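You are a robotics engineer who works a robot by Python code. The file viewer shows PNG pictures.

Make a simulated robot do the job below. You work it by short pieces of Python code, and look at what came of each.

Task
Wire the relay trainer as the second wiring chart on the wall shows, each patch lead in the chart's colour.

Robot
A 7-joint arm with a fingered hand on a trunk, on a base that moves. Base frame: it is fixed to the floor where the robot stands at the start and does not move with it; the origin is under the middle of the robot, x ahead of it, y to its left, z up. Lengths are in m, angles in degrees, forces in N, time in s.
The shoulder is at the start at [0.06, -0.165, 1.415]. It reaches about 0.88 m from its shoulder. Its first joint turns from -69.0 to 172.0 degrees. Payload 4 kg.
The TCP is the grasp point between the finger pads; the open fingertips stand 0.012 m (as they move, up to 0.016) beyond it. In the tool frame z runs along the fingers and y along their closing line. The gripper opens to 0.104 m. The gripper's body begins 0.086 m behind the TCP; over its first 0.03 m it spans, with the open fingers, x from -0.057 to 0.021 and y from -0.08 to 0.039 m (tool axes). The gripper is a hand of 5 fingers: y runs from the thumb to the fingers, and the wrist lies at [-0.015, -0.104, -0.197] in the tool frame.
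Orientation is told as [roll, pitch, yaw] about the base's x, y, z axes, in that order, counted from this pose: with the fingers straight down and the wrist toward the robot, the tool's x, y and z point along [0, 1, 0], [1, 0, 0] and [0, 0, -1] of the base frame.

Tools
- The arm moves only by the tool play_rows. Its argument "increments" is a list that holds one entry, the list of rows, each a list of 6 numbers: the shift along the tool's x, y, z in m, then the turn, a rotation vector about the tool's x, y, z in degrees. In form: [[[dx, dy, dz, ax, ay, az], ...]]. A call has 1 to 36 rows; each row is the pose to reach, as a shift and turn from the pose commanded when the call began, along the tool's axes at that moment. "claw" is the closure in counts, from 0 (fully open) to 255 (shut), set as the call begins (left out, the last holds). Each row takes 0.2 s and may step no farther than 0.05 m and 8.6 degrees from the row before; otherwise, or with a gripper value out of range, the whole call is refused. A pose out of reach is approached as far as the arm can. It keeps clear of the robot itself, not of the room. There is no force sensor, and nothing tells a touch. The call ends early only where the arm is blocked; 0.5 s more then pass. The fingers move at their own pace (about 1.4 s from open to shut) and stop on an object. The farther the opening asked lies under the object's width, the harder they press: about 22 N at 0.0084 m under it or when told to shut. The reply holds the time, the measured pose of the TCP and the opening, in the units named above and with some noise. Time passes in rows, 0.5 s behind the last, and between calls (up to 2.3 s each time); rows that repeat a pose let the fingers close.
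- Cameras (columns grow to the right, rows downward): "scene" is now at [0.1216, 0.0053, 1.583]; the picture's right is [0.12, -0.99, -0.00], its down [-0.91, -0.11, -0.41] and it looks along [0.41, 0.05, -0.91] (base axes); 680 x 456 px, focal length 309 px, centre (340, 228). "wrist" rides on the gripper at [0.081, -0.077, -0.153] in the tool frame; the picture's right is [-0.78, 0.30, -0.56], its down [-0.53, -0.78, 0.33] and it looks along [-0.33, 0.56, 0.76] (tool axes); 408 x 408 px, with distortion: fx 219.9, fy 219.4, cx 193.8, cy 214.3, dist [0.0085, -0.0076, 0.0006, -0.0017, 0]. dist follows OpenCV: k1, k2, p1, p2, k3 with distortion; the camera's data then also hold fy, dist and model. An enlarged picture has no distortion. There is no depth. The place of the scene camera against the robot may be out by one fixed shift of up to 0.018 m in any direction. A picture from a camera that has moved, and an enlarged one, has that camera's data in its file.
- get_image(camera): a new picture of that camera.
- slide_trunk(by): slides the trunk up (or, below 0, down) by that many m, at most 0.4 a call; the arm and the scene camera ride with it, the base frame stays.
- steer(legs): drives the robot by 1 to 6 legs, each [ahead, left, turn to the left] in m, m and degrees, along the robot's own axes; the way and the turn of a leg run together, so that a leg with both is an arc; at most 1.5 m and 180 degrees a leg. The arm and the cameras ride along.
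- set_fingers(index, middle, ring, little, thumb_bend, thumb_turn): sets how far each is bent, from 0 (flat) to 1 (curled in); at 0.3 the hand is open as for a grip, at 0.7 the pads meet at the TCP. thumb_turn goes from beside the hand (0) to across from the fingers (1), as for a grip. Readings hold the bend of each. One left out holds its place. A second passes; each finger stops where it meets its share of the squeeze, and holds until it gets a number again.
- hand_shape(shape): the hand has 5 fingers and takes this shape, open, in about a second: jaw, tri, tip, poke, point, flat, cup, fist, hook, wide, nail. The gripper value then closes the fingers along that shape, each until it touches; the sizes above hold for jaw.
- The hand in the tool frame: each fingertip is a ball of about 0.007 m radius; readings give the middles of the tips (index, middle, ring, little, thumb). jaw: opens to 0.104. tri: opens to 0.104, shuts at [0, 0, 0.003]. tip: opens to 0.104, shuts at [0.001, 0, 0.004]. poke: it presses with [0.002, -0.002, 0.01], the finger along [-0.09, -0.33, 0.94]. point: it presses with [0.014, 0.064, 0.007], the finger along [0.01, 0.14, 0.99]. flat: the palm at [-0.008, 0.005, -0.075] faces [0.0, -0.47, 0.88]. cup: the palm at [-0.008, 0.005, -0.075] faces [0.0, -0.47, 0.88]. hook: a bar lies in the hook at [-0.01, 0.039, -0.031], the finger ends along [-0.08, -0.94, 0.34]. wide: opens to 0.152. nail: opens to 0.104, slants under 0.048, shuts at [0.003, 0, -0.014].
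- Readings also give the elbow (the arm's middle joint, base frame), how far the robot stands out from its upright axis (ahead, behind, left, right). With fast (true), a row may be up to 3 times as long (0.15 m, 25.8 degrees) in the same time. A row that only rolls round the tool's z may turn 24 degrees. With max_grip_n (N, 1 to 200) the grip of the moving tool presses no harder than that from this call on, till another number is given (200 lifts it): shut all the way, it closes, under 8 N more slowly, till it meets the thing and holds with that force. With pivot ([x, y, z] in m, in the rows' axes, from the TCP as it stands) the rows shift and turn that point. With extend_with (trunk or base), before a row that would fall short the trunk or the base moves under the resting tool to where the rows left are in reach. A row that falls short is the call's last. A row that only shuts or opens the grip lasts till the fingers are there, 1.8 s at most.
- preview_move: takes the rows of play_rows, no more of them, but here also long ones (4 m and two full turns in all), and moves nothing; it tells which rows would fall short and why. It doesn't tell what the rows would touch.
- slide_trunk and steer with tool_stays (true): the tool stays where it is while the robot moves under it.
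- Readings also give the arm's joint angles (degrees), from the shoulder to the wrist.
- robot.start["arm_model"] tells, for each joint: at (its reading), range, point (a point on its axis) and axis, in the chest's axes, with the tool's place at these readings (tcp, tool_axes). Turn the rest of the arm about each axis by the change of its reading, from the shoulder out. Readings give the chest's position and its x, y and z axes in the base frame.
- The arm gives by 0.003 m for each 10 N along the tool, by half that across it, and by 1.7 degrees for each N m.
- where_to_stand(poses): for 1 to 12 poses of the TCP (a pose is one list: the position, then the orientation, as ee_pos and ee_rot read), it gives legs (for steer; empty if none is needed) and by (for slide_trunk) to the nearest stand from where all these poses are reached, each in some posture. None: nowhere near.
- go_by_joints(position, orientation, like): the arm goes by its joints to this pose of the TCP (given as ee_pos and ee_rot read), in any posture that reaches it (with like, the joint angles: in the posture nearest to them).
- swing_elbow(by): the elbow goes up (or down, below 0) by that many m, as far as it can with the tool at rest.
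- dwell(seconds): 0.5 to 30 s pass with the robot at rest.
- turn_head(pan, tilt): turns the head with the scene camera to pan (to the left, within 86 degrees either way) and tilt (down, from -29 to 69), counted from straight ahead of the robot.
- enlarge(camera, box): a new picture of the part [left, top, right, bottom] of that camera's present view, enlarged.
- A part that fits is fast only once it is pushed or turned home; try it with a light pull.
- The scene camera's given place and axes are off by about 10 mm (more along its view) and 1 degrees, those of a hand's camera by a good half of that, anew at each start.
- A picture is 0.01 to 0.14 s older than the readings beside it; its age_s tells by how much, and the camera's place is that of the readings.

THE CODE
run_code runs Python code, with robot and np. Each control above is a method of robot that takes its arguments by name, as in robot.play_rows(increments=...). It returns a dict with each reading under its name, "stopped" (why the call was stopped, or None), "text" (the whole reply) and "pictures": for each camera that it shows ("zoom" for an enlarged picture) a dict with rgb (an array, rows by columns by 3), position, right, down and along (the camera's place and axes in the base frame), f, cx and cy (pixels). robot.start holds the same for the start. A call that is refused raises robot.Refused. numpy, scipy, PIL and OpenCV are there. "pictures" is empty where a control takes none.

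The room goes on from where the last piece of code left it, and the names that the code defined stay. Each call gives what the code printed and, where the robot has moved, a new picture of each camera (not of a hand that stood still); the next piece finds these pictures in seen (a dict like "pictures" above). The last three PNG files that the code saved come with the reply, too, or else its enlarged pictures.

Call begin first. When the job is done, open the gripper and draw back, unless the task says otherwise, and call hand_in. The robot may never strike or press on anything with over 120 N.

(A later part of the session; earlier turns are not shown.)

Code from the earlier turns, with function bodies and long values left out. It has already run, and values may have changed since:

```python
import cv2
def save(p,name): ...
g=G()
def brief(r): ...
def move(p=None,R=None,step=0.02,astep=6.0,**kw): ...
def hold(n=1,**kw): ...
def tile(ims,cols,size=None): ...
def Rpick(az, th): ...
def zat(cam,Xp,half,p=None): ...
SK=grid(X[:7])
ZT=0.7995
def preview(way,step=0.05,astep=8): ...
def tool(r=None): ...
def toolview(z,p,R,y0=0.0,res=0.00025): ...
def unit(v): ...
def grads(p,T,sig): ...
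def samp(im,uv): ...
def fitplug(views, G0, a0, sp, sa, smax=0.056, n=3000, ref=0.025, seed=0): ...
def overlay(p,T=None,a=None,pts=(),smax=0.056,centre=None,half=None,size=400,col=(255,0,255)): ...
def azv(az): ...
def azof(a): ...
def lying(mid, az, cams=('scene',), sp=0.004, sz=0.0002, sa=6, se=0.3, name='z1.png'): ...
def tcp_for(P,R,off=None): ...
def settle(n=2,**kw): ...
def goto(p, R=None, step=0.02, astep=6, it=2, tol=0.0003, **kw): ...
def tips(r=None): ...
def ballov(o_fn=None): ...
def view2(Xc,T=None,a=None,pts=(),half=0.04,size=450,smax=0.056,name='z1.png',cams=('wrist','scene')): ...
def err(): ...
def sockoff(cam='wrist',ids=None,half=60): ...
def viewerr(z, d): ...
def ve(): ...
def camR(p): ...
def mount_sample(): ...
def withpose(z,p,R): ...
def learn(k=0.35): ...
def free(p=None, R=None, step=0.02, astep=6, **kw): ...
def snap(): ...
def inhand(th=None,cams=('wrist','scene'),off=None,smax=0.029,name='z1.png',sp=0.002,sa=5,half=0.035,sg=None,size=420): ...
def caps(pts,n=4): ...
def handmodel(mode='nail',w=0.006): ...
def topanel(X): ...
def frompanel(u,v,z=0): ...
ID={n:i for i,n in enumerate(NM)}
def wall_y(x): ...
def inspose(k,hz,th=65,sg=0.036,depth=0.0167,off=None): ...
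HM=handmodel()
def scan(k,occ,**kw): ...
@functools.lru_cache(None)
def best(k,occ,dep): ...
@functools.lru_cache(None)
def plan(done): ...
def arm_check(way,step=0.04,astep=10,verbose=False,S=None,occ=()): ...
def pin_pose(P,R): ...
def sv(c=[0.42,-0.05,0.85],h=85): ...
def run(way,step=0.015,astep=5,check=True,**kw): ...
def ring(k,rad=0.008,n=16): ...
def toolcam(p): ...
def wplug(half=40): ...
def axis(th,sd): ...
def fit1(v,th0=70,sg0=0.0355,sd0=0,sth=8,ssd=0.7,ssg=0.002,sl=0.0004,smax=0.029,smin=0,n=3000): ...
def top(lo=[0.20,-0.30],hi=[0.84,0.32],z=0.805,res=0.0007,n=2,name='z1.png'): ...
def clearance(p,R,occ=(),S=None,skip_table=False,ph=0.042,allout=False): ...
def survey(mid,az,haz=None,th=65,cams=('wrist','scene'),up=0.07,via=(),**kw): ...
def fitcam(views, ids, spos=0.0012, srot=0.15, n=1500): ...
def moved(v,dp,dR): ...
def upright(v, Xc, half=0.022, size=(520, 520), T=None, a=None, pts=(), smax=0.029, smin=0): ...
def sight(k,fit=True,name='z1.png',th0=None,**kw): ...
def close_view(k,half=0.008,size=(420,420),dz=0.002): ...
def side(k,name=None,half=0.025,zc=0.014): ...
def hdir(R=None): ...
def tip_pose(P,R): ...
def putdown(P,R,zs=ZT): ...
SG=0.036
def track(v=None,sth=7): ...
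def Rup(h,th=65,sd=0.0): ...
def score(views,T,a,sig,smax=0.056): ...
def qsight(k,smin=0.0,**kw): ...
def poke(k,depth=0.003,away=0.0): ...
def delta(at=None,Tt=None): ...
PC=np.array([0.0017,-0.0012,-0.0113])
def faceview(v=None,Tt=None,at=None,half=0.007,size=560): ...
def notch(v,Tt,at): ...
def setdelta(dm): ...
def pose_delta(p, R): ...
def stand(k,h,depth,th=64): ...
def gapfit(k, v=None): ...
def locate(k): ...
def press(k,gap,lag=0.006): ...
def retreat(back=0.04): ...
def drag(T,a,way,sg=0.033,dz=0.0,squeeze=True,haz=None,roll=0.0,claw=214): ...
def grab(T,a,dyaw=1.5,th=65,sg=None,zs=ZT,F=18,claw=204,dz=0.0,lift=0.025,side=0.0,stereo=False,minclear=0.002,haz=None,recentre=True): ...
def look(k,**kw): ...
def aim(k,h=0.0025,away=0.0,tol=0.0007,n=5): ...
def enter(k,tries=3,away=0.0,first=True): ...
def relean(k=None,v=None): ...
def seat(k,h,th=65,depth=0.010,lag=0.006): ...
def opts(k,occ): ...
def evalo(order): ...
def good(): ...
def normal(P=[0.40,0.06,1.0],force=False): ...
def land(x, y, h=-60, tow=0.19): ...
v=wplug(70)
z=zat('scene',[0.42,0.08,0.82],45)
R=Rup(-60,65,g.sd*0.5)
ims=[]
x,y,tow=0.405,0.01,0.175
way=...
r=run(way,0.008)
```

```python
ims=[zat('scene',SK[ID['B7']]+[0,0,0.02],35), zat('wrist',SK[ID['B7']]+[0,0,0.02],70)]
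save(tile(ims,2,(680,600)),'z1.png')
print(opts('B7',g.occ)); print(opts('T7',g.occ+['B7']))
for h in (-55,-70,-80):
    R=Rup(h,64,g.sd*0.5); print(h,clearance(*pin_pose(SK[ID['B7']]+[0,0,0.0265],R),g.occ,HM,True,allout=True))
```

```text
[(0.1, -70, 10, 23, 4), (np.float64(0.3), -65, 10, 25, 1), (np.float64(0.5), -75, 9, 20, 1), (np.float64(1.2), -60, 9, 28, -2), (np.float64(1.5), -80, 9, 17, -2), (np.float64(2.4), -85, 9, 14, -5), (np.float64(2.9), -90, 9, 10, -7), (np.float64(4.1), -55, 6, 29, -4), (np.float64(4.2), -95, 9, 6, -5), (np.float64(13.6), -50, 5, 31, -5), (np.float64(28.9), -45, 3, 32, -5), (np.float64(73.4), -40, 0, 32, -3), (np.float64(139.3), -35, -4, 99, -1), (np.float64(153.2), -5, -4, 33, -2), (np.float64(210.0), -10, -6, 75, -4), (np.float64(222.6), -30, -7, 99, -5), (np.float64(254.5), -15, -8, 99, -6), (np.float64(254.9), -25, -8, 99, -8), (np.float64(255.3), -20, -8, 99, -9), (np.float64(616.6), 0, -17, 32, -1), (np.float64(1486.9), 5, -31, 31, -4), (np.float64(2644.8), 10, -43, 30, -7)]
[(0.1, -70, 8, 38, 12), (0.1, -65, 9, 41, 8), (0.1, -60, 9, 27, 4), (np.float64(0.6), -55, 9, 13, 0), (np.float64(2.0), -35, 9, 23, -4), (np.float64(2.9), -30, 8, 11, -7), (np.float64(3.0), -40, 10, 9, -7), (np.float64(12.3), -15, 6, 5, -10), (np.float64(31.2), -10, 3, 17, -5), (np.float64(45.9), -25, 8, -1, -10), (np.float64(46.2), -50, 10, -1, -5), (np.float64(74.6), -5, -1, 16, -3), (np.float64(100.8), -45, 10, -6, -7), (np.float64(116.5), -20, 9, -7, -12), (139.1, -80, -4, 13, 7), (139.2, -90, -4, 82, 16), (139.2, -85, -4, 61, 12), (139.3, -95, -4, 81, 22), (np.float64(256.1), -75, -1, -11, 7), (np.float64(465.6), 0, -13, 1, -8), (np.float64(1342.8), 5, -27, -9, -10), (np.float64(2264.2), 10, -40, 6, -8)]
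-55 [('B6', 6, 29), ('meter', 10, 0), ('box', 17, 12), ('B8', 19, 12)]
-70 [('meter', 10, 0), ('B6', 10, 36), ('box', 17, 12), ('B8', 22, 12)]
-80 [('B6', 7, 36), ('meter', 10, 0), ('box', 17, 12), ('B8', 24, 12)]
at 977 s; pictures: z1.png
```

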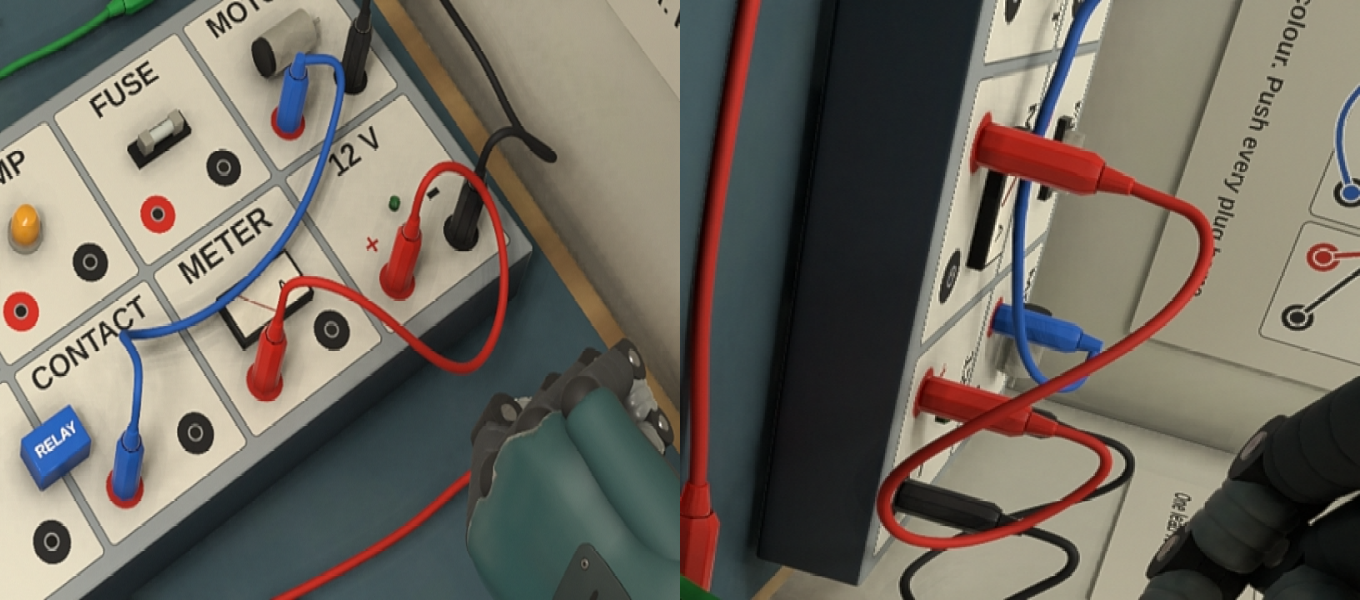

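```python
k='B7'; h=-70; R=Rup(h,66,g.sd*0.5); S=SK[ID[k]]
way=[pin_pose([0.45,-0.14,0.95],R),pin_pose(S+[0,0,0.115],R),pin_pose(S+[0.004,0,0.085],R),pin_pose(S+[0.002,0,0.060],R)]
print(arm_check(way,occ=g.occ))
r=run(way,0.008); brief(r); v=track()
ims=[zat('scene',S+[-0.05,0.05,0.0],55),zat('wrist',S+[0,0,0.02],60)]
save(tile(ims,2,(680,600)),'z1.png')
```

```text
ik True q end [ -0.  51. -44.  84. -52. -53.  51.] elbow-wall 0.115 worst (0.0294, 'B8', 12, array([ 0.533, -0.148,  0.891]))
(True, np.float64(0.11526171393071577), (0.0294, 'B8', 12, array([ 0.533, -0.148,  0.891])))
t 983.7 pos [0.5327, -0.1483, 0.8905] rot [-66.0, -2.4, 20.2] w 0.0023 q [0.0, 51.2, -44.8, 84.2, -51.8, -53.4, 51.1] elb [0.1436, -0.1195, 1.1877] stop None
theta 69.1 side -4.2 sg 0.0366 dy -0.0013 score 3.71 tip [ 0.0358 -0.0052  0.0017]
at 984 s; pictures: scene, wrist, z1.png
```

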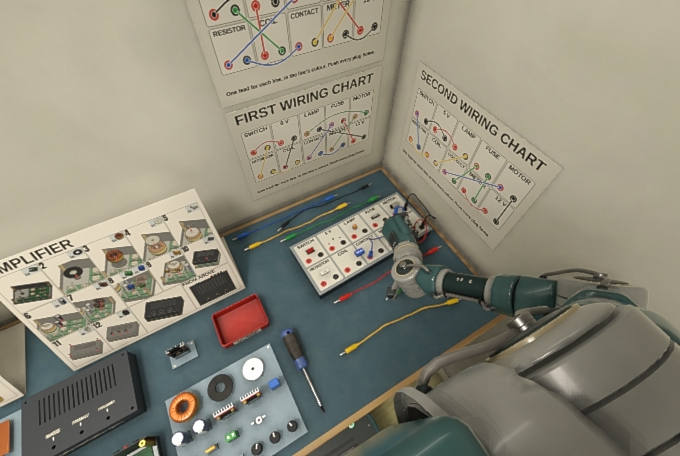

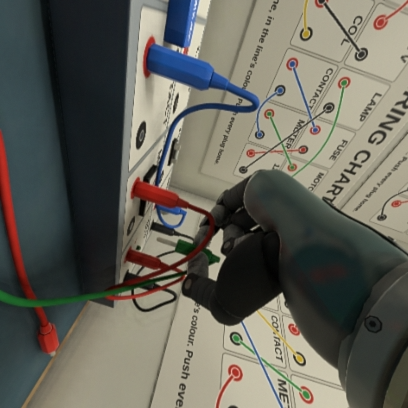

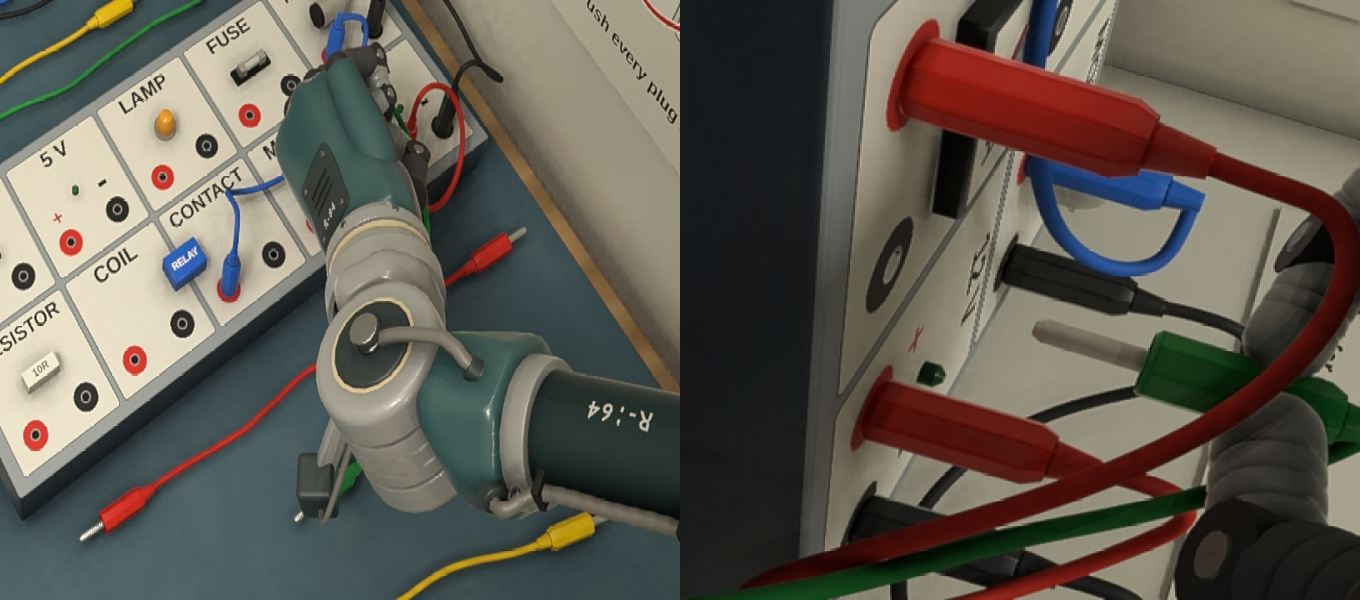

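```python
ok=enter(k,3); print(ok); save(tile(g.ims,3,(400,400)),'z1.png')
```

```text
B7 tip: away 2.5 right 3.3 up 22.5 | th 68.4 sg 36.8 | tilt away -3.0 right 0.5 | lag -0.6 |  3.60
     lean: model 2.7 seen 0.6 -> th 66.5 sd -3.3 away 3.8
  B7 tip: away -1.8 right 0.8 up 7.2 | th 67.2 sg 36.8 | tilt away -1.6 right 0.2 | lag -1.4 |  3.78
     lean: model 1.3 seen 1.0 -> th 67.0 sd -3.2 away -1.6
  B7 tip: away 0.8 right -0.4 up 3.0 | th 66.4 sg 36.9 | tilt away -0.8 right 0.3 | lag -0.8 |  3.40
     lean: model 0.4 seen 1.2 -> th 67.1 sd -3.4 away 0.3
  B7 tip: away 5.2 right 0.7 up -1.9 | th 60.6 sg 37.5 | tilt away 4.3 right 3.1 | lag 0.4 |  3.34
IN
     lean: model -4.8 seen 7.7 -> th 71.9 sd -8.6 away -2.8
True
at 989 s; pictures: scene, wrist, z1.png
```

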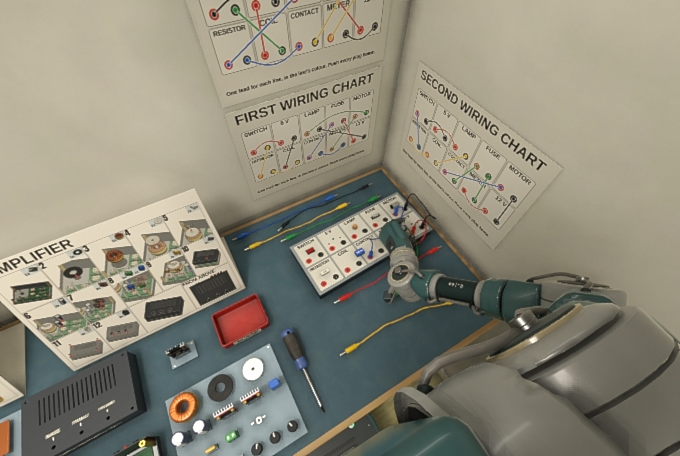

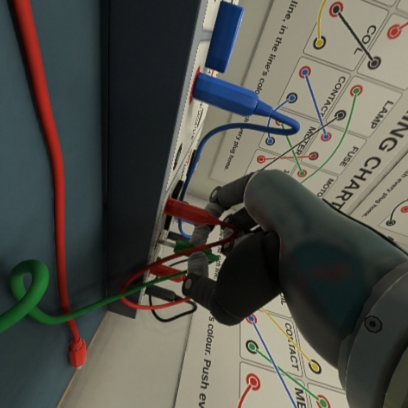

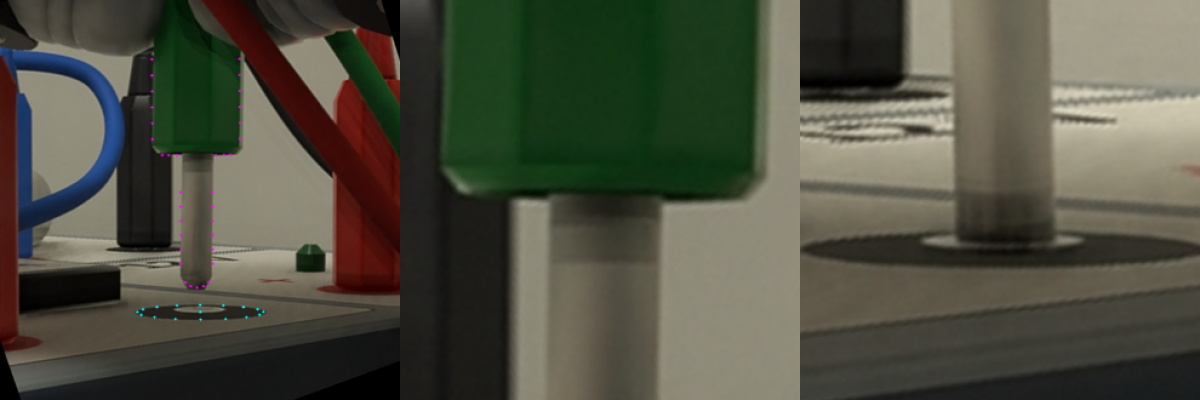

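```python
print(g.Tt,g.at,g.sd,g.Tw,g.aw)
v=wplug(40); save(v,'z1.png')
```

```text
[ 0.0364 -0.008   0.    ] [ 0.9398 -0.1502  0.307 ] -8.638297022360208 [ 0.523  -0.1336  0.8332] [-0.136   0.0605 -0.9889]
at 989 s; pictures: z1.png
```

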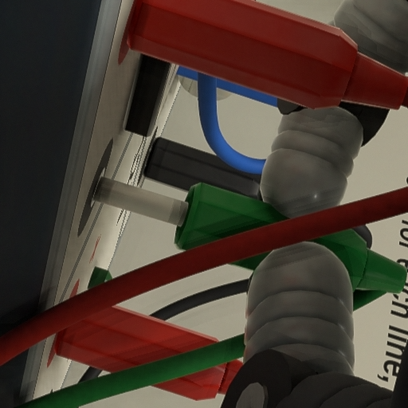

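```python
sg=float((g.Tt-PC)@g.at); P0=g.Tt-g.at*sg; print(sg,P0,PC)
g.sd=-3.4; g.at=axis(67,g.sd); g.Tt=P0+g.at*sg
qsight(k,smin=0.005,sth=1.5); 
Pw=g.tp+g.tR@P0; d=SK[ID[k]]-[0,0,0.002]-Pw; dt=g.tR.T@d/np.linalg.norm(d)
print('line pinch->socket: th %.1f sd %.1f'%(np.degrees(np.arctan2(dt[0],dt[2])),np.degrees(np.arcsin(dt[1]))), 'model sd',g.sd, np.degrees(np.arcsin(g.at[1])))
dm,ys=notch(toolcam(g.v),g.Tt,g.at); print(dm,ys)
save(tile([g.im,g.face],2,(500,500)),'z1.png')
```

```text
0.03709644212920538 [ 0.0015 -0.0024 -0.0114] [ 0.0017 -0.0012 -0.0113]
  B7 tip: away 2.0 right 0.4 up -2.3 | th 65.2 sg 37.9 | tilt away -0.1 right 2.1 | lag 0.4 |  3.53
line pinch->socket: th 68.2 sd -5.8 model sd -3.4 -4.464155814485957
7.476697229090011 {-2.9: np.float64(-0.075), -2.6: np.float64(-0.05), -0.8: np.float64(-0.8), 0: np.float64(-0.825), 0.8: np.float64(-0.8), 2.6: np.float64(0.075), 2.9: np.float64(0.025)}
at 989 s; pictures: z1.png
```

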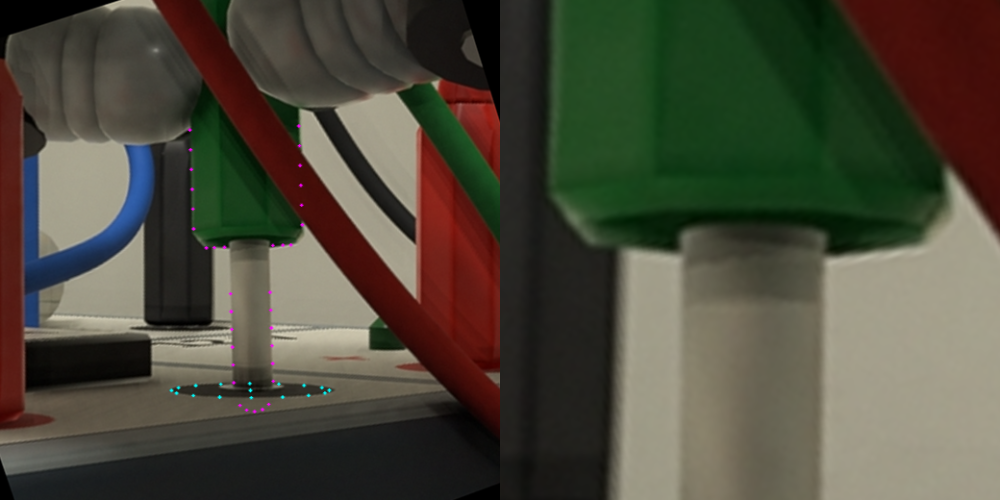

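```python
relean(k); g.sd=-5.0; sg=float((g.Tt-PC)@g.at); P0=g.Tt-g.at*sg; g.at=axis(71,g.sd); g.Tt=P0+g.at*sg; g.Tw=g.tp+g.tR@g.Tt; print((g.Tw-SK[ID[k]])*1000)
seat(k,h,th=66,depth=0.0098)
```

```text
lean: model -0.4 seen 7.5 -> th 72.3 sd -7.6 away -3.1
[-0.5614  1.7656 -2.0079]
  clear [('B6', 11, 35), ('meter', 17, 0), ('box', 23, 12), ('table', 25, 75)]
  B7 tip: away -1.3 right 0.4 up -3.8 | th 67.4 sg 36.6 | tilt away -0.8 right -1.6 | lag 0.1 |  3.90
  B7 tip: away 0.1 right -2.7 up -5.0 | th 65.9 sg 35.7 | tilt away 0.2 right 0.1 | lag 4.7 |  3.33
  gap 11.7
Traceback (most recent call last):
  File "code120", line 2, in <module>
    seat(k,h,th=66,depth=0.0098)
    ~~~~^^^^^^^^^^^^^^^^^^^^^^^^
  File "code84", line 9, in seat
    save(tile(ims,1),'z1.png'); raise RuntimeError('not deep enough')
                                ^^^^^^^^^^^^^^^^^^^^^^^^^^^^^^^^^^^^^
RuntimeError: not deep enough
at 992 s; pictures: scene, wrist, z1.png
```

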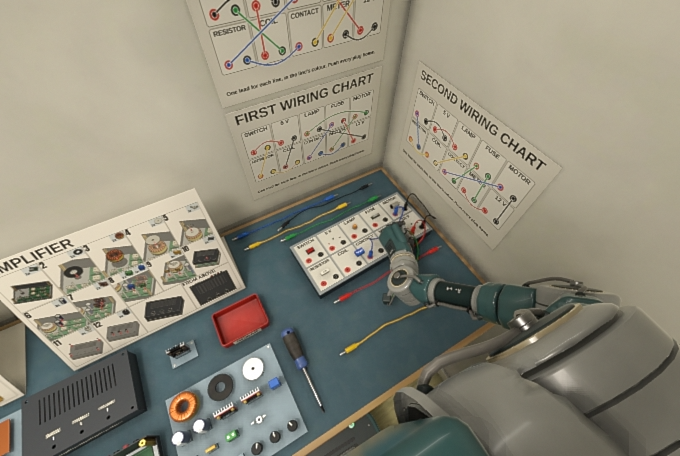

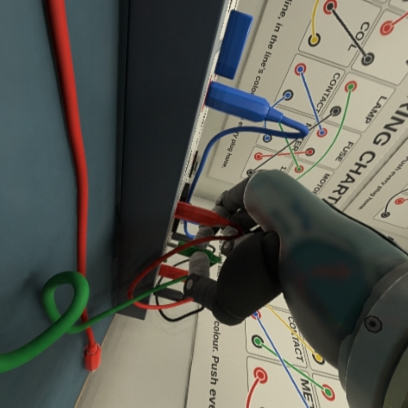

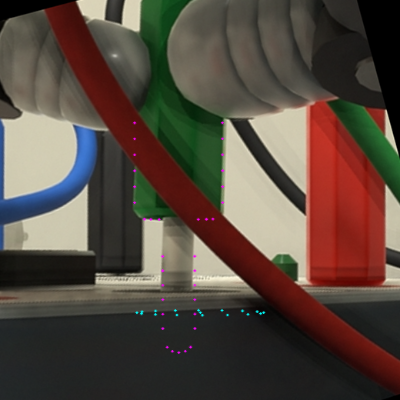

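```python
print(g.tp-g.p, err())
```

```text
[ 0.0026 -0.      0.0047] (array([-0. , -0.5,  3.6]), array([ 0.1, -0.1, -0.2]))
at 992 s; pictures: none, as the robot has not moved
```

```python
move(g.p+[0,0,0.0028],step=0.003,tol=0.013); hold(4,claw=212); move(g.p+[0,0,0.012],step=0.004); hold(1); locate(k); print(g.log)
im=side(k); save(im,'z1.png')
```

```text
cam corr [-0.1 -0.4 -0.5] [0.09 0.02 0.02] {'B7': 0.5, 'B5': 0.75, 'T5': 0.71, 'T6': 0.62, 'T7': 0.28, 'T4': 0.18}
tip-socket mm: away -1.9 right 1.8 up 4.9 | tilt of pin: away 0.0 right 0.4 | tool vs cmd [-1.9 -1.7 -0.1] cam height 0.017
at 995 s; pictures: scene, wrist, z1.png
```

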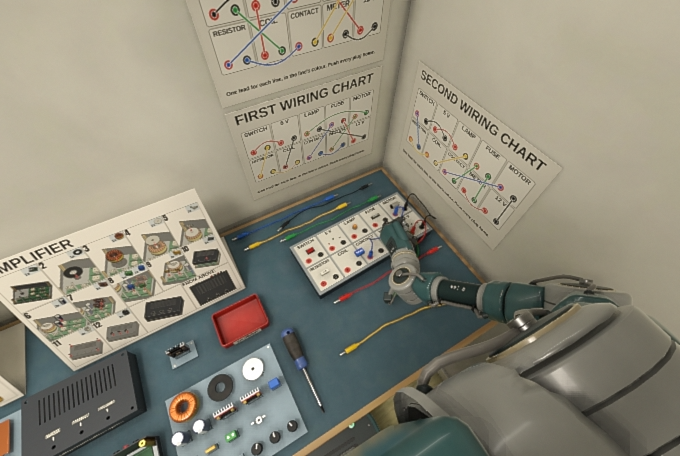

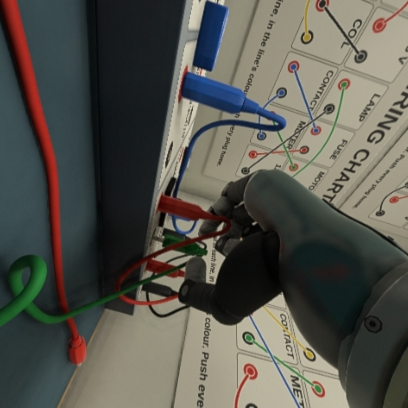

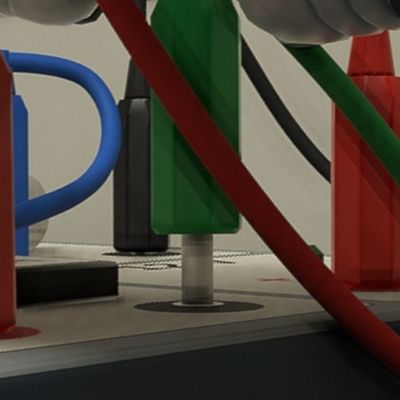

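```python
pi=press(k,0.0087,0.006); g.occ.append(k); save(tile(pi,4,(330,330)),'z1.png')
```

```text
press start offset [ 0.7 -0.4  0.7]
  pressed (array([-0.8, -1.2,  6.5]), array([-0.2, -0.2, -0.2]))
at 1007 s; pictures: scene, wrist, z1.png
```

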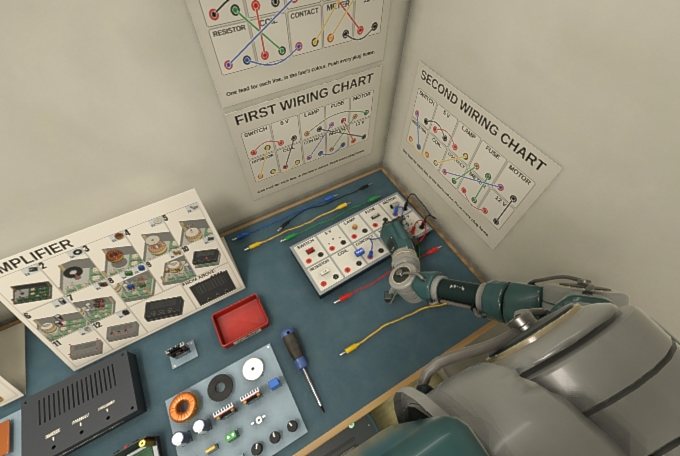

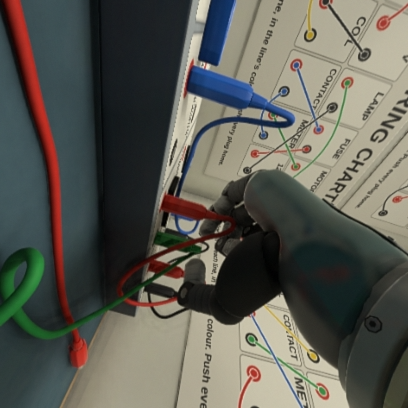

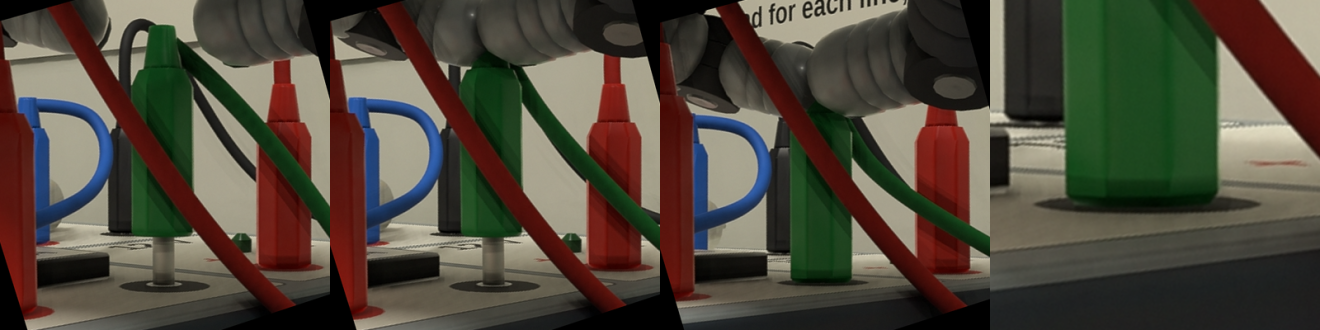

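```python
free(g.p-hdir()*0.008+[0,0,0.03],step=0.008); free(g.p-hdir()*0.03+[0,0,0.05],step=0.012)
r=run([pin_pose([0.43,-0.03,0.97],Rpick(90,100))],0.02); normal(); brief(g.r)
r=run([pin_pose([0.36,-0.12,0.97],Rpick(90,75))],0.02); brief(r)
top([0.28,-0.26],[0.68,0.20],res=0.0005);
```

```text
t 1013.6 pos [0.4308, -0.0345, 0.9562] rot [-9.6, 0.1, 0.0] w 0.0214 q [-16.8, 77.4, -30.1, 121.8, 4.9, -46.9, 68.9] elb [0.1237, -0.1918, 1.3245] stop None
t 1017.8 pos [0.3608, -0.1196, 0.9549] rot [15.1, 0.2, 0.3] w 0.0214 q [-40.2, 33.3, 36.5, 104.8, 75.5, -55.6, -25.8] elb [-0.0373, -0.0581, 1.1887] stop None
at 1018 s; pictures: scene, wrist, z1.png
```

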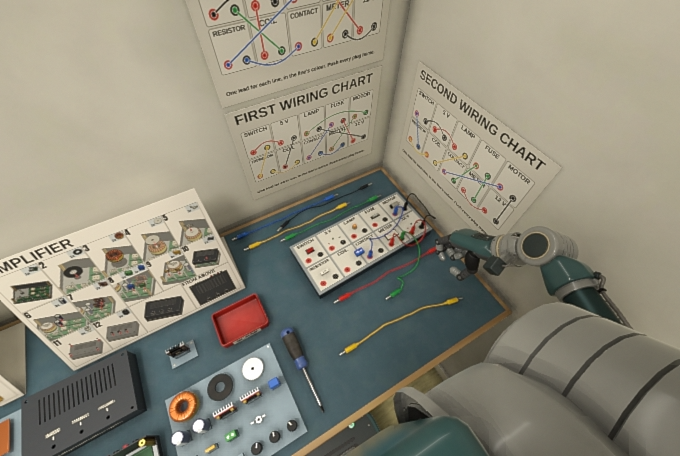

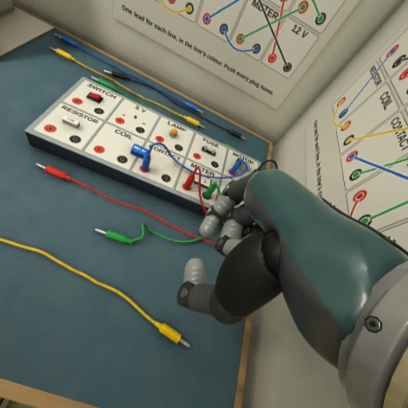

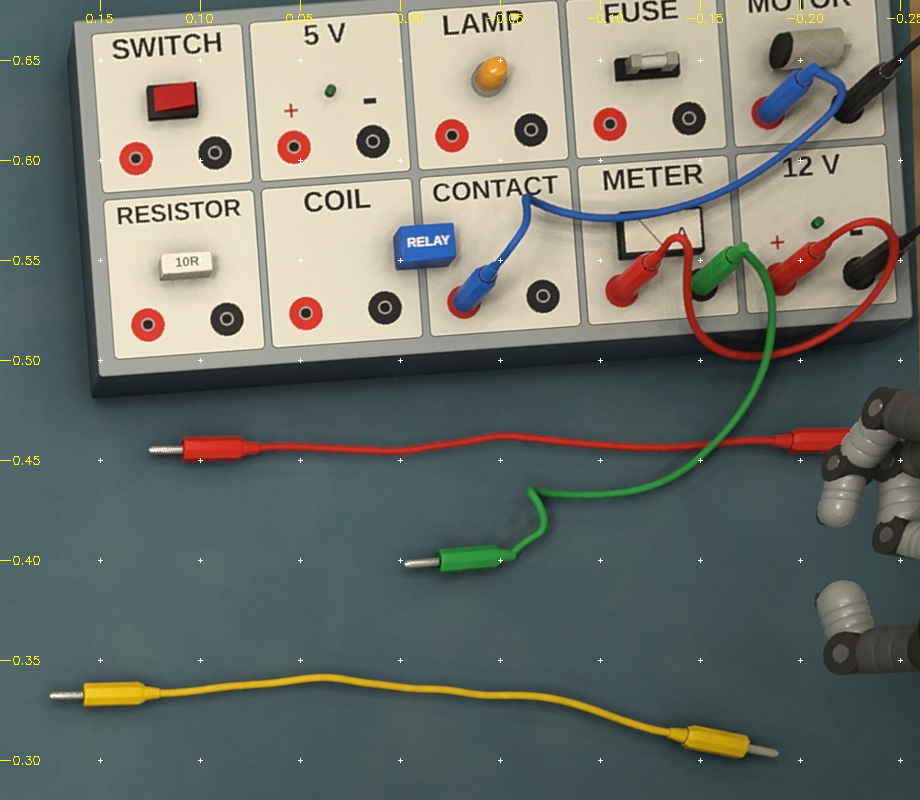

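```python
T,a=survey([0.401,-0.033,0.8055],92,cams=('wrist',),sz=0.0003,sp=0.003,sa=4)
ims=[g.ov[0],zat('wrist',[0.41,-0.055,0.81],60)]
save(tile(ims,2,(500,500)),'z1.png')
```

```text
ik True q end [-29.  30.  25.  86.  84. -54. -40.] elbow-wall 0.237 worst (0.042, 'wall', 69, array([ 0.366, -0.105,  0.924]))
t 1020.3 pos [0.3794, -0.0738, 0.8633] rot [24.7, -0.2, 1.9] w 0.0214 q [-28.5, 29.2, 24.9, 87.1, 82.5, -53.9, -38.8] elb [0.0065, -0.0362, 1.1447] stop None
tip [ 0.3991 -0.0011  0.8056] pinch [ 0.4022 -0.037   0.8055] az 95.0 el 0.0 [3.41]
at 1020 s; pictures: scene, wrist, z1.png
```

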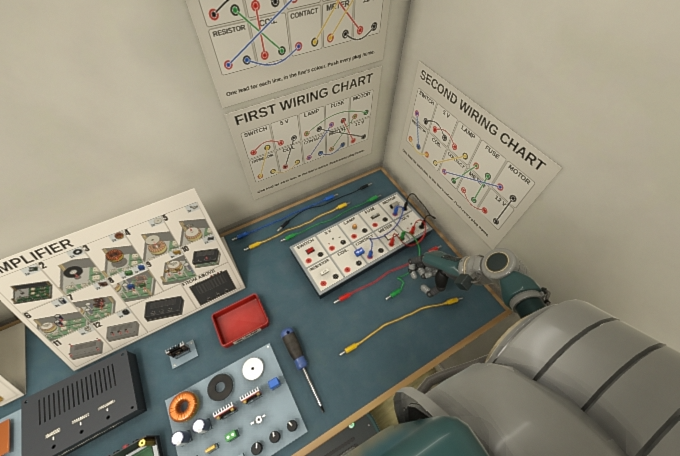

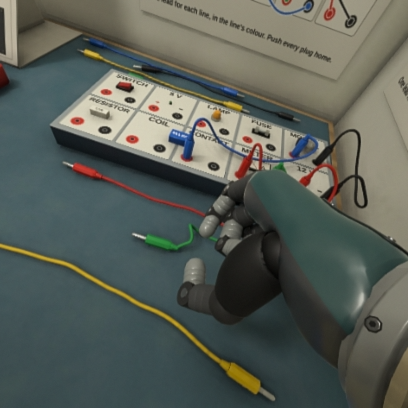

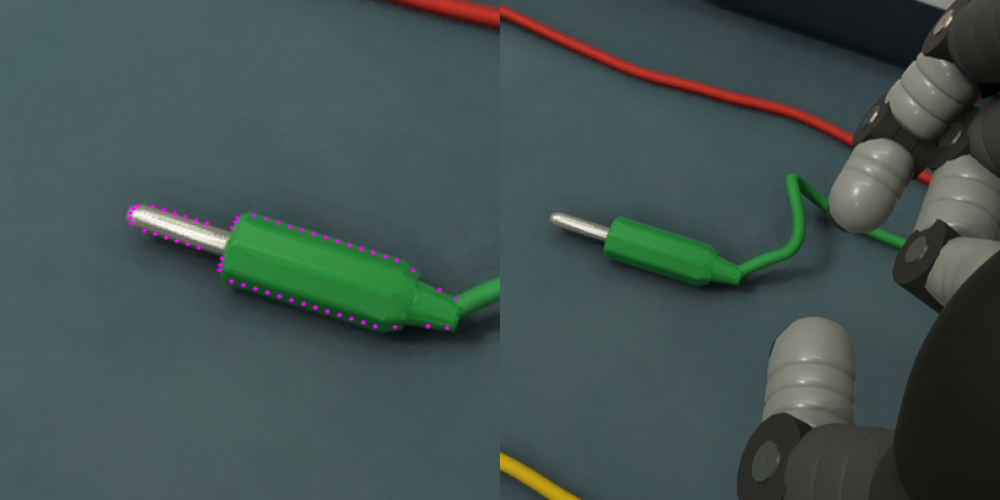

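```python
def target(T,a,th=66,dyaw=3,sg=None,dz=0.0,haz=None):
    sg=sg or SG
    R=Rpick(azof(a)+dyaw if haz is None else haz,th); P=T-a*sg+R[:,1]*0.0012; P[2]=ZT+0.0080+dz; return P,R
def refit(T,a,sp=0.004,sa=0.12,sz=0.0001,se=0.003,size=400):
    v=zat('wrist',T-a*0.028,50); pm,Rm=tool()
    v=withpose(v,0.5*(pm+g.p),g.R); n=np.cross([0,0,1],a); G0=T-a*0.03; G0[2]=ZT+0.0058
    T2,a2,sc=fitplug([v],G0,a,np.stack([a*sp,n*sp,[0,0,sz]],1),np.stack([n*sa,np.array([0,0,se])],1),smax=0.042,ref=0.030)
    im=overlay(v,T2,a2,smax=0.042,half=0.035,size=size); T2=T2+0.5*(g.p-pm)
    print('refit: pinch moved',(((T2-a2*SG)-(T-a*SG))*1000).round(1),'az %.1f'%azof(a2),sc)
    return T2,a2,im,v
P,R=target(T,a,th=70)
print(clearance(*pin_pose(P,R),g.occ,handmodel(w=0.021),True,allout=True))
run([pin_pose(P+[0,0,0.045],R)],0.02,claw=204,max_grip_n=5)
free(*pin_pose(P+[0,0,0.005],R),step=0.005)
T2,a2,im,v=refit(T,a); save(tile([im,zat('wrist',T-a*0.04,70)],2,(500,500)),'z1.png')
```

```text
[('box', 32, 7), ('B4', 51, 7), ('B6', 63, 46), ('B7', 71, 46)]
refit: pinch moved [0.5 0.4 0.2] az 94.9 [3.91]
at 1024 s; pictures: scene, wrist, z1.png
```

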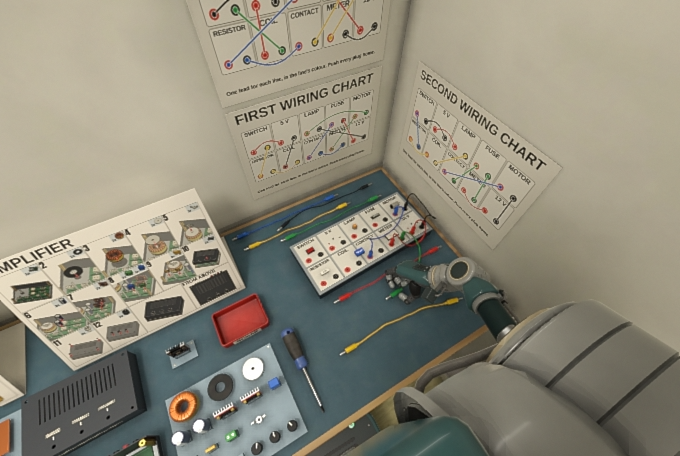

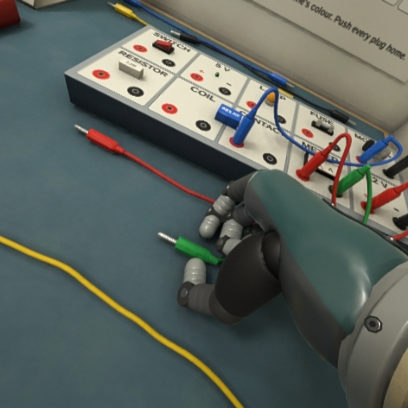

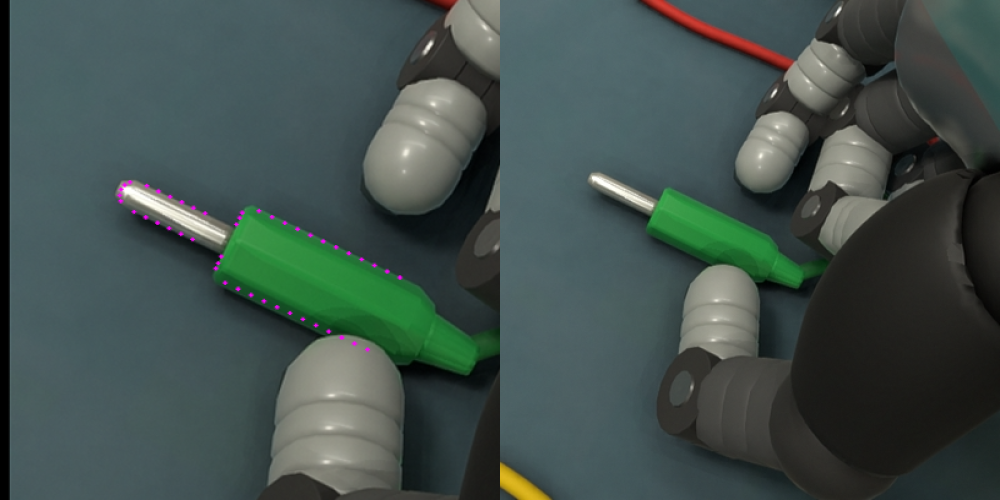

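```python
def pinch(T,a,th=66,dyaw=3,F=18,lift=0.025,haz=None,sg=None):
    P,R=target(T,a,th,dyaw,sg=sg,haz=haz)
    move(*pin_pose(P+[0,0,0.005],R))
    move(*pin_pose(P,R),step=0.003); hold(1); print('down',err())
    r=hold(1,claw=255,max_grip_n=5); r=hold(3); print('shut',err(),r['grip_width'])
    r=move(g.p+[0,0,0.012],step=0.006); r=hold(4,claw=255,max_grip_n=10); r=hold(4,claw=255,max_grip_n=F)
    r=move(g.p+[0,0,lift-0.012],step=0.007); r=hold(1); learn(); print('width',r['grip_width'],r['fingertips'][0],r['fingertips'][4])
    v=wplug(40); g.Tt,g.at=fit1(v,th,sg or SG,sth=1.5,ssd=5,sl=0.001)
    g.sd=float(np.degrees(np.arcsin(g.at[1]))); g.Gt=g.Tt-g.at*0.025
    save(overlay(v,g.Tt,g.at,smax=0.029,half=0.035,size=400),'z1.png')
pinch(T2,a2,th=70); print(good())
```

```text
down (array([ 0.9, -1.5,  0.2]), array([-0.1, -0. ,  0. ]))
shut (array([-0.1, -1.8, -0.1]), array([-0.1, -0. ,  0. ])) 0.0067
width 0.0046 [0.0037, 0.0082, -0.0119] [0.0026, -0.013, -0.0147]
theta 70.3 side 5.5 sg 0.0359 dy 0.0000 score 3.53 tip [0.0354 0.0023 0.0008]
hold: width 0.0046 tips gap 0.0212 lean seen 4.760555596301412 model 0.5
True
at 1031 s; pictures: scene, wrist, z1.png
```

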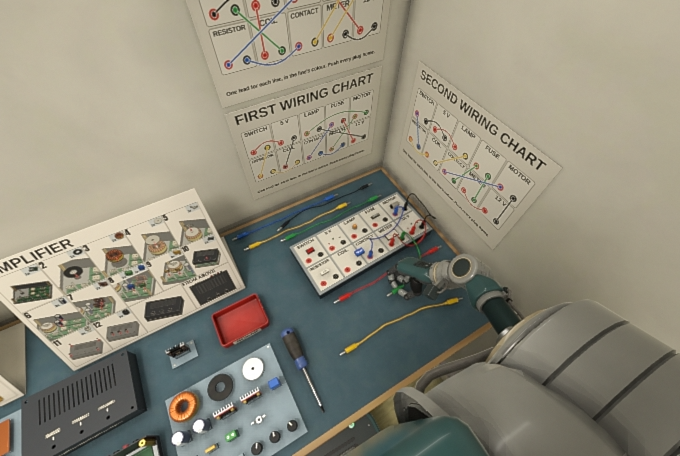

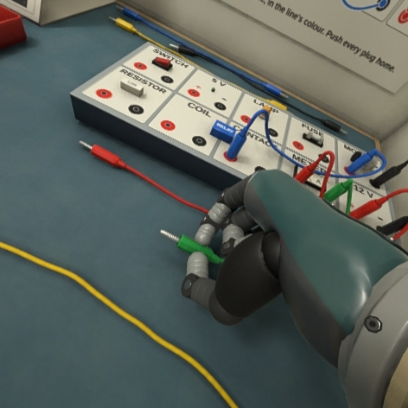

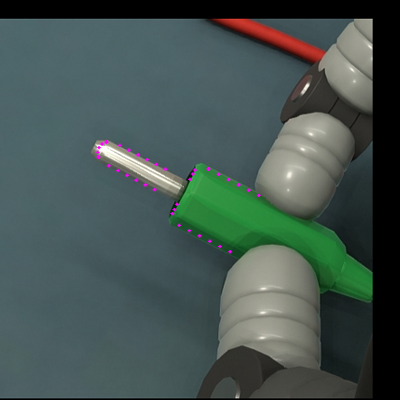

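```python
k='T7'; h=-68; S=SK[ID[k]]; R=Rup(h,66,g.sd*0.5); ims=[]
way=[pin_pose([0.41,-0.05,0.88],Rpick(92,78)),pin_pose([0.43,-0.08,0.95],Rpick(90,115)),pin_pose([0.46,-0.11,0.98],R)]
print(arm_check(way,occ=g.occ))
r=run(way,0.012,4); sv([0.5,-0.11,0.87],60); track()
way=[pin_pose([0.53,-0.12,0.985],R),pin_pose(S+[0,0,0.125],R),pin_pose(S+[0,0,0.085],R)]
print(arm_check(way,occ=g.occ))
r=run(way,0.01,4); brief(r); track(); sv([0.55,-0.11,0.87],60); ims.append(zat('wrist',S+[0,0,0.03],80))
save(tile(ims,3,(450,450)),'z1.png')
```

```text
ik True q end [-29.  19.  11. 112. -34. -30. -16.] elbow-wall 0.262 worst (0.0468, 'table', 0, array([ 0.407, -0.042,  0.842]))
(True, np.float64(0.26229458866561595), (0.0468, 'table', 0, array([ 0.407, -0.042,  0.842])))
theta 68.8 side 5.0 sg 0.0369 dy -0.0003 score 3.72 tip [0.0359 0.0017 0.002 ]
ik True q end [ -1.  16.   8.  79. -39. -22. -17.] elbow-wall 0.301 worst (0.0416, 'B4', 75, array([ 0.611, -0.142,  0.916]))
(True, np.float64(0.3006206846836677), (0.0416, 'B4', 75, array([ 0.611, -0.142,  0.916])))
t 1042.8 pos [0.6106, -0.1422, 0.9172] rot [-65.8, 2.8, 21.9] w 0.0042 q [-1.2, 14.9, 8.2, 80.1, -39.2, -21.8, -18.0] elb [0.1443, 0.0456, 1.084] stop None
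theta 68.6 side 4.8 sg 0.0367 dy -0.0003 score 3.56 tip [0.0358 0.0016 0.002 ]
at 1043 s; pictures: scene, wrist, z1.png
```

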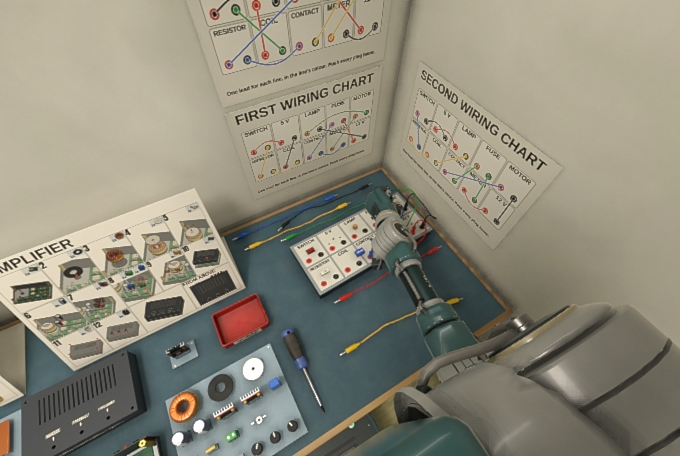

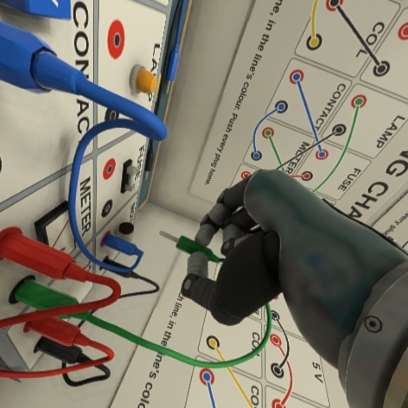

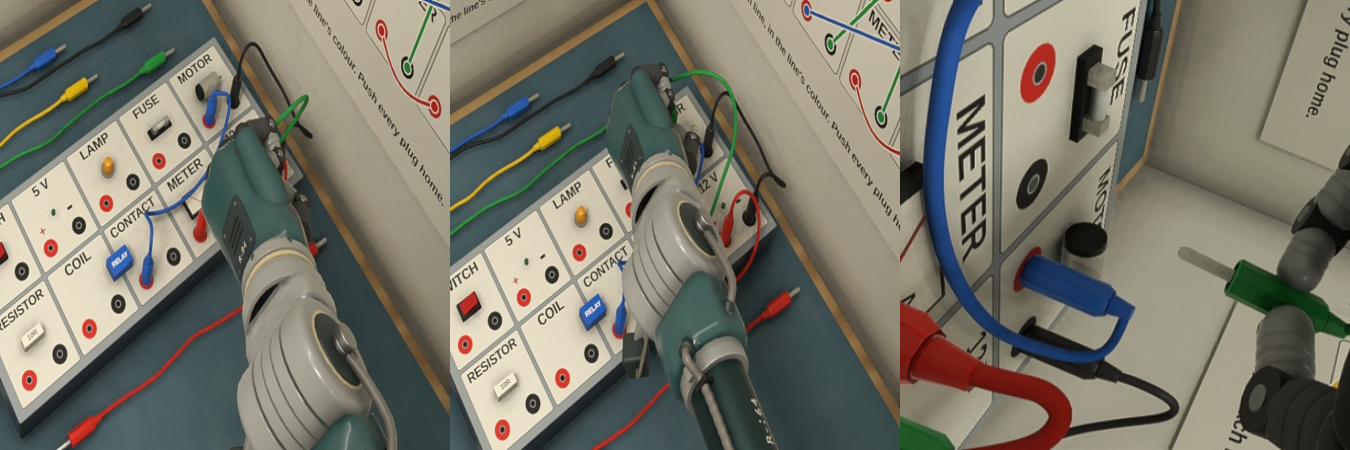

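```python
for hh in (-62,-65,-68,-71):
    print(hh,clearance(*pin_pose(S+[0,0,0.0265],Rup(hh,65,g.sd)),g.occ,HM,True,allout=True))
h=-66; R=Rup(h,66,g.sd*0.7)
r=run([pin_pose(S+[0,0,0.058],R)],0.008,3); track()
ok=enter(k,3); print(ok); save(tile(g.ims,3,(400,400)),'z1.png')
```

```text
-62 [('fuse', 7, 3), ('B6', 14, 23), ('box', 16, 0), ('B7', 16, 19)]
-65 [('fuse', 7, 2), ('B6', 16, 23), ('box', 16, 0), ('meter', 18, 15)]
-68 [('fuse', 7, 2), ('box', 15, 75), ('B6', 17, 22), ('meter', 18, 15)]
-71 [('fuse', 7, 2), ('box', 10, 75), ('meter', 17, 15), ('B6', 18, 22)]
theta 65.6 side 5.6 sg 0.0364 dy -0.0002 score 3.27 tip [0.0347 0.0022 0.0037]
  T7 tip: away 3.9 right 2.0 up 21.1 | th 65.2 sg 36.4 | tilt away 1.3 right -1.1 | lag -0.6 |  3.25
     lean: model -4.2 seen 5.5 -> th 73.8 sd 1.4 away -2.1
  T7 tip: away -0.1 right -0.0 up 7.1 | th 74.8 sg 36.4 | tilt away -9.3 right -1.1 | lag -1.1 |  3.25
     lean: model 6.5 seen 5.7 -> th 74.1 sd 1.2 away 0.4
  T7 tip: away -1.7 right 1.0 up 1.6 | th 76.0 sg 36.2 | tilt away -10.6 right -1.5 | lag -2.4 |  3.17
     lean: model 7.8 seen 5.8 -> th 74.2 sd 1.5 away -0.4
  T7 tip: away -0.6 right -0.3 up 3.5 | th 76.2 sg 36.2 | tilt away -10.7 right -1.3 | lag -1.2 |  3.30
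     lean: model 8.0 seen 5.8 -> th 74.3 sd 1.4 away 0.6
  T7 tip: away -0.4 right 0.2 up -2.8 | th 75.0 sg 36.3 | tilt away -9.8 right -1.0 | lag -1.5 |  3.80
IN
     lean: model 6.8 seen 6.3 -> th 74.6 sd 0.8 away -0.1
True
at 1049 s; pictures: scene, wrist, z1.png
```

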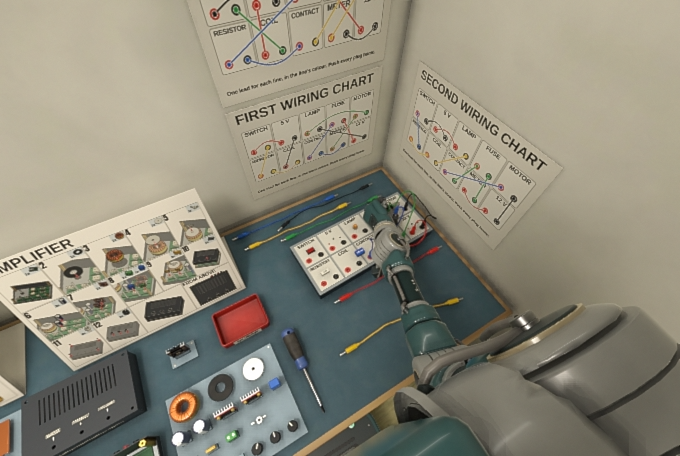

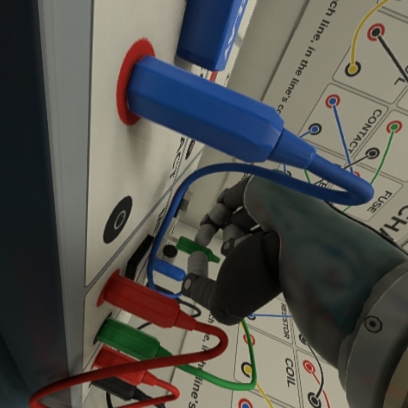

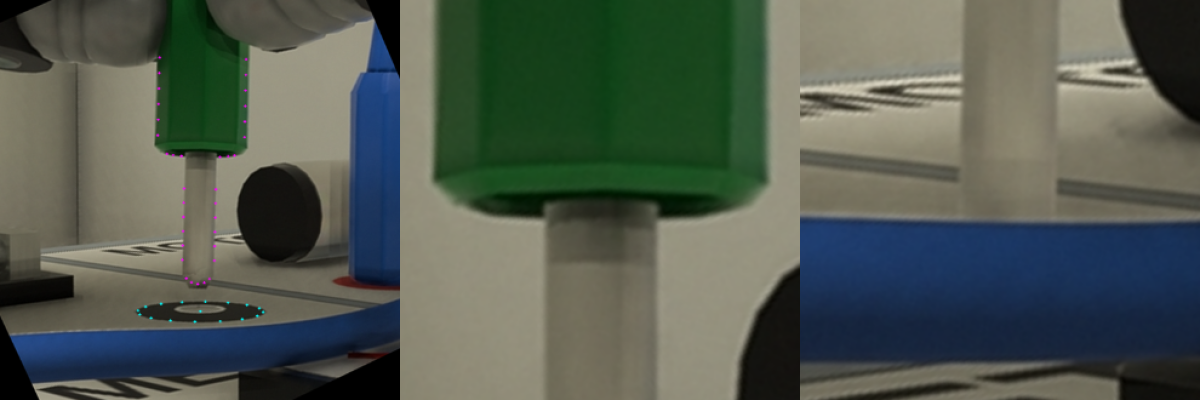

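```python
def seat1(k,h,th=65,depth=0.010):
    stand(k,h,0.0045,th); im0=cv2.resize(g.im,(400,400))
    d=(SK[ID[k]]-g.Tw)[2]; off=g.tp-g.p
    move(g.p+[0,0,-(depth-d)-0.0008],step=0.0015,tol=0.012); hold(1); e,_=err(); print('  err',e)
    im1=side(k)
    # ease off, open, rise: the socket's spring holds the pin
    return [im0,im1],e
def seat2(k,e):
    move(g.p+[0,0,max(0,e[2]*0.0008)],step=0.003,tol=0.013); hold(4,claw=212); move(g.p+[0,0,0.012],step=0.004); hold(1); locate(k)
    return side(k)
ims,e=seat1(k,h,66,0.0098); save(tile(ims,2),'z1.png')
```

```text
clear [('fuse', 14, 2), ('B6', 14, 22), ('box', 16, 75), ('B7', 19, 19)]
  T7 tip: away 0.1 right 0.1 up -3.2 | th 64.5 sg 35.9 | tilt away 1.7 right 0.6 | lag -0.5 |  3.97
  err [-0.1 -1.4  0.7]
at 1053 s; pictures: scene, wrist, z1.png
```

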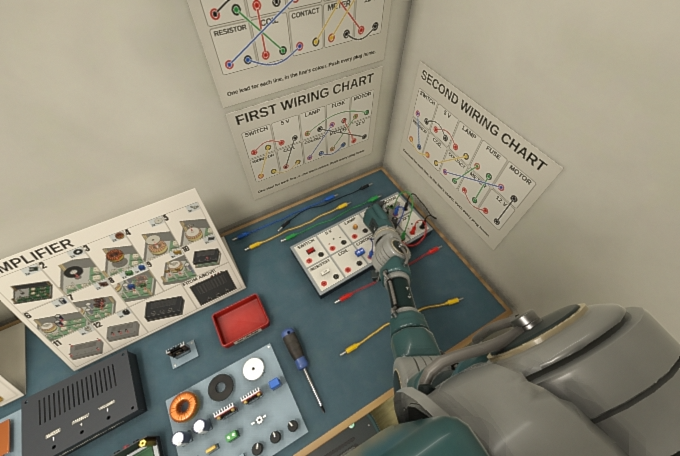

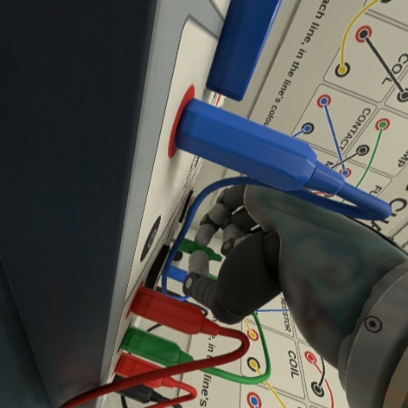

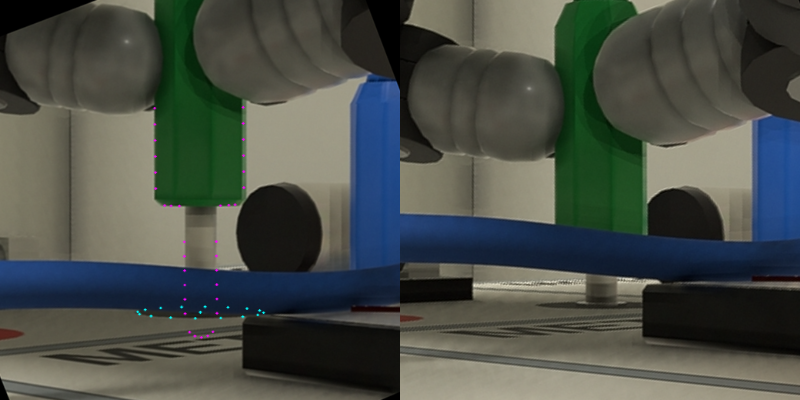

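```python
im=seat2(k,e); print(g.log); save(im,'z1.png')
```

```text
cam corr [ 0.2 -2.6  0.1] [ 0.13 -0.03  0.14] {'T7': 0.01, 'B5': 0.68, 'T4': 0.31, 'T5': 0.39, 'T6': 0.37}
tip-socket mm: away 1.0 right 0.7 up 3.2 | tilt of pin: away 1.8 right 0.6 | tool vs cmd [ 0.2 -2.3  0.7] cam height 0.023
at 1056 s; pictures: scene, wrist, z1.png
```

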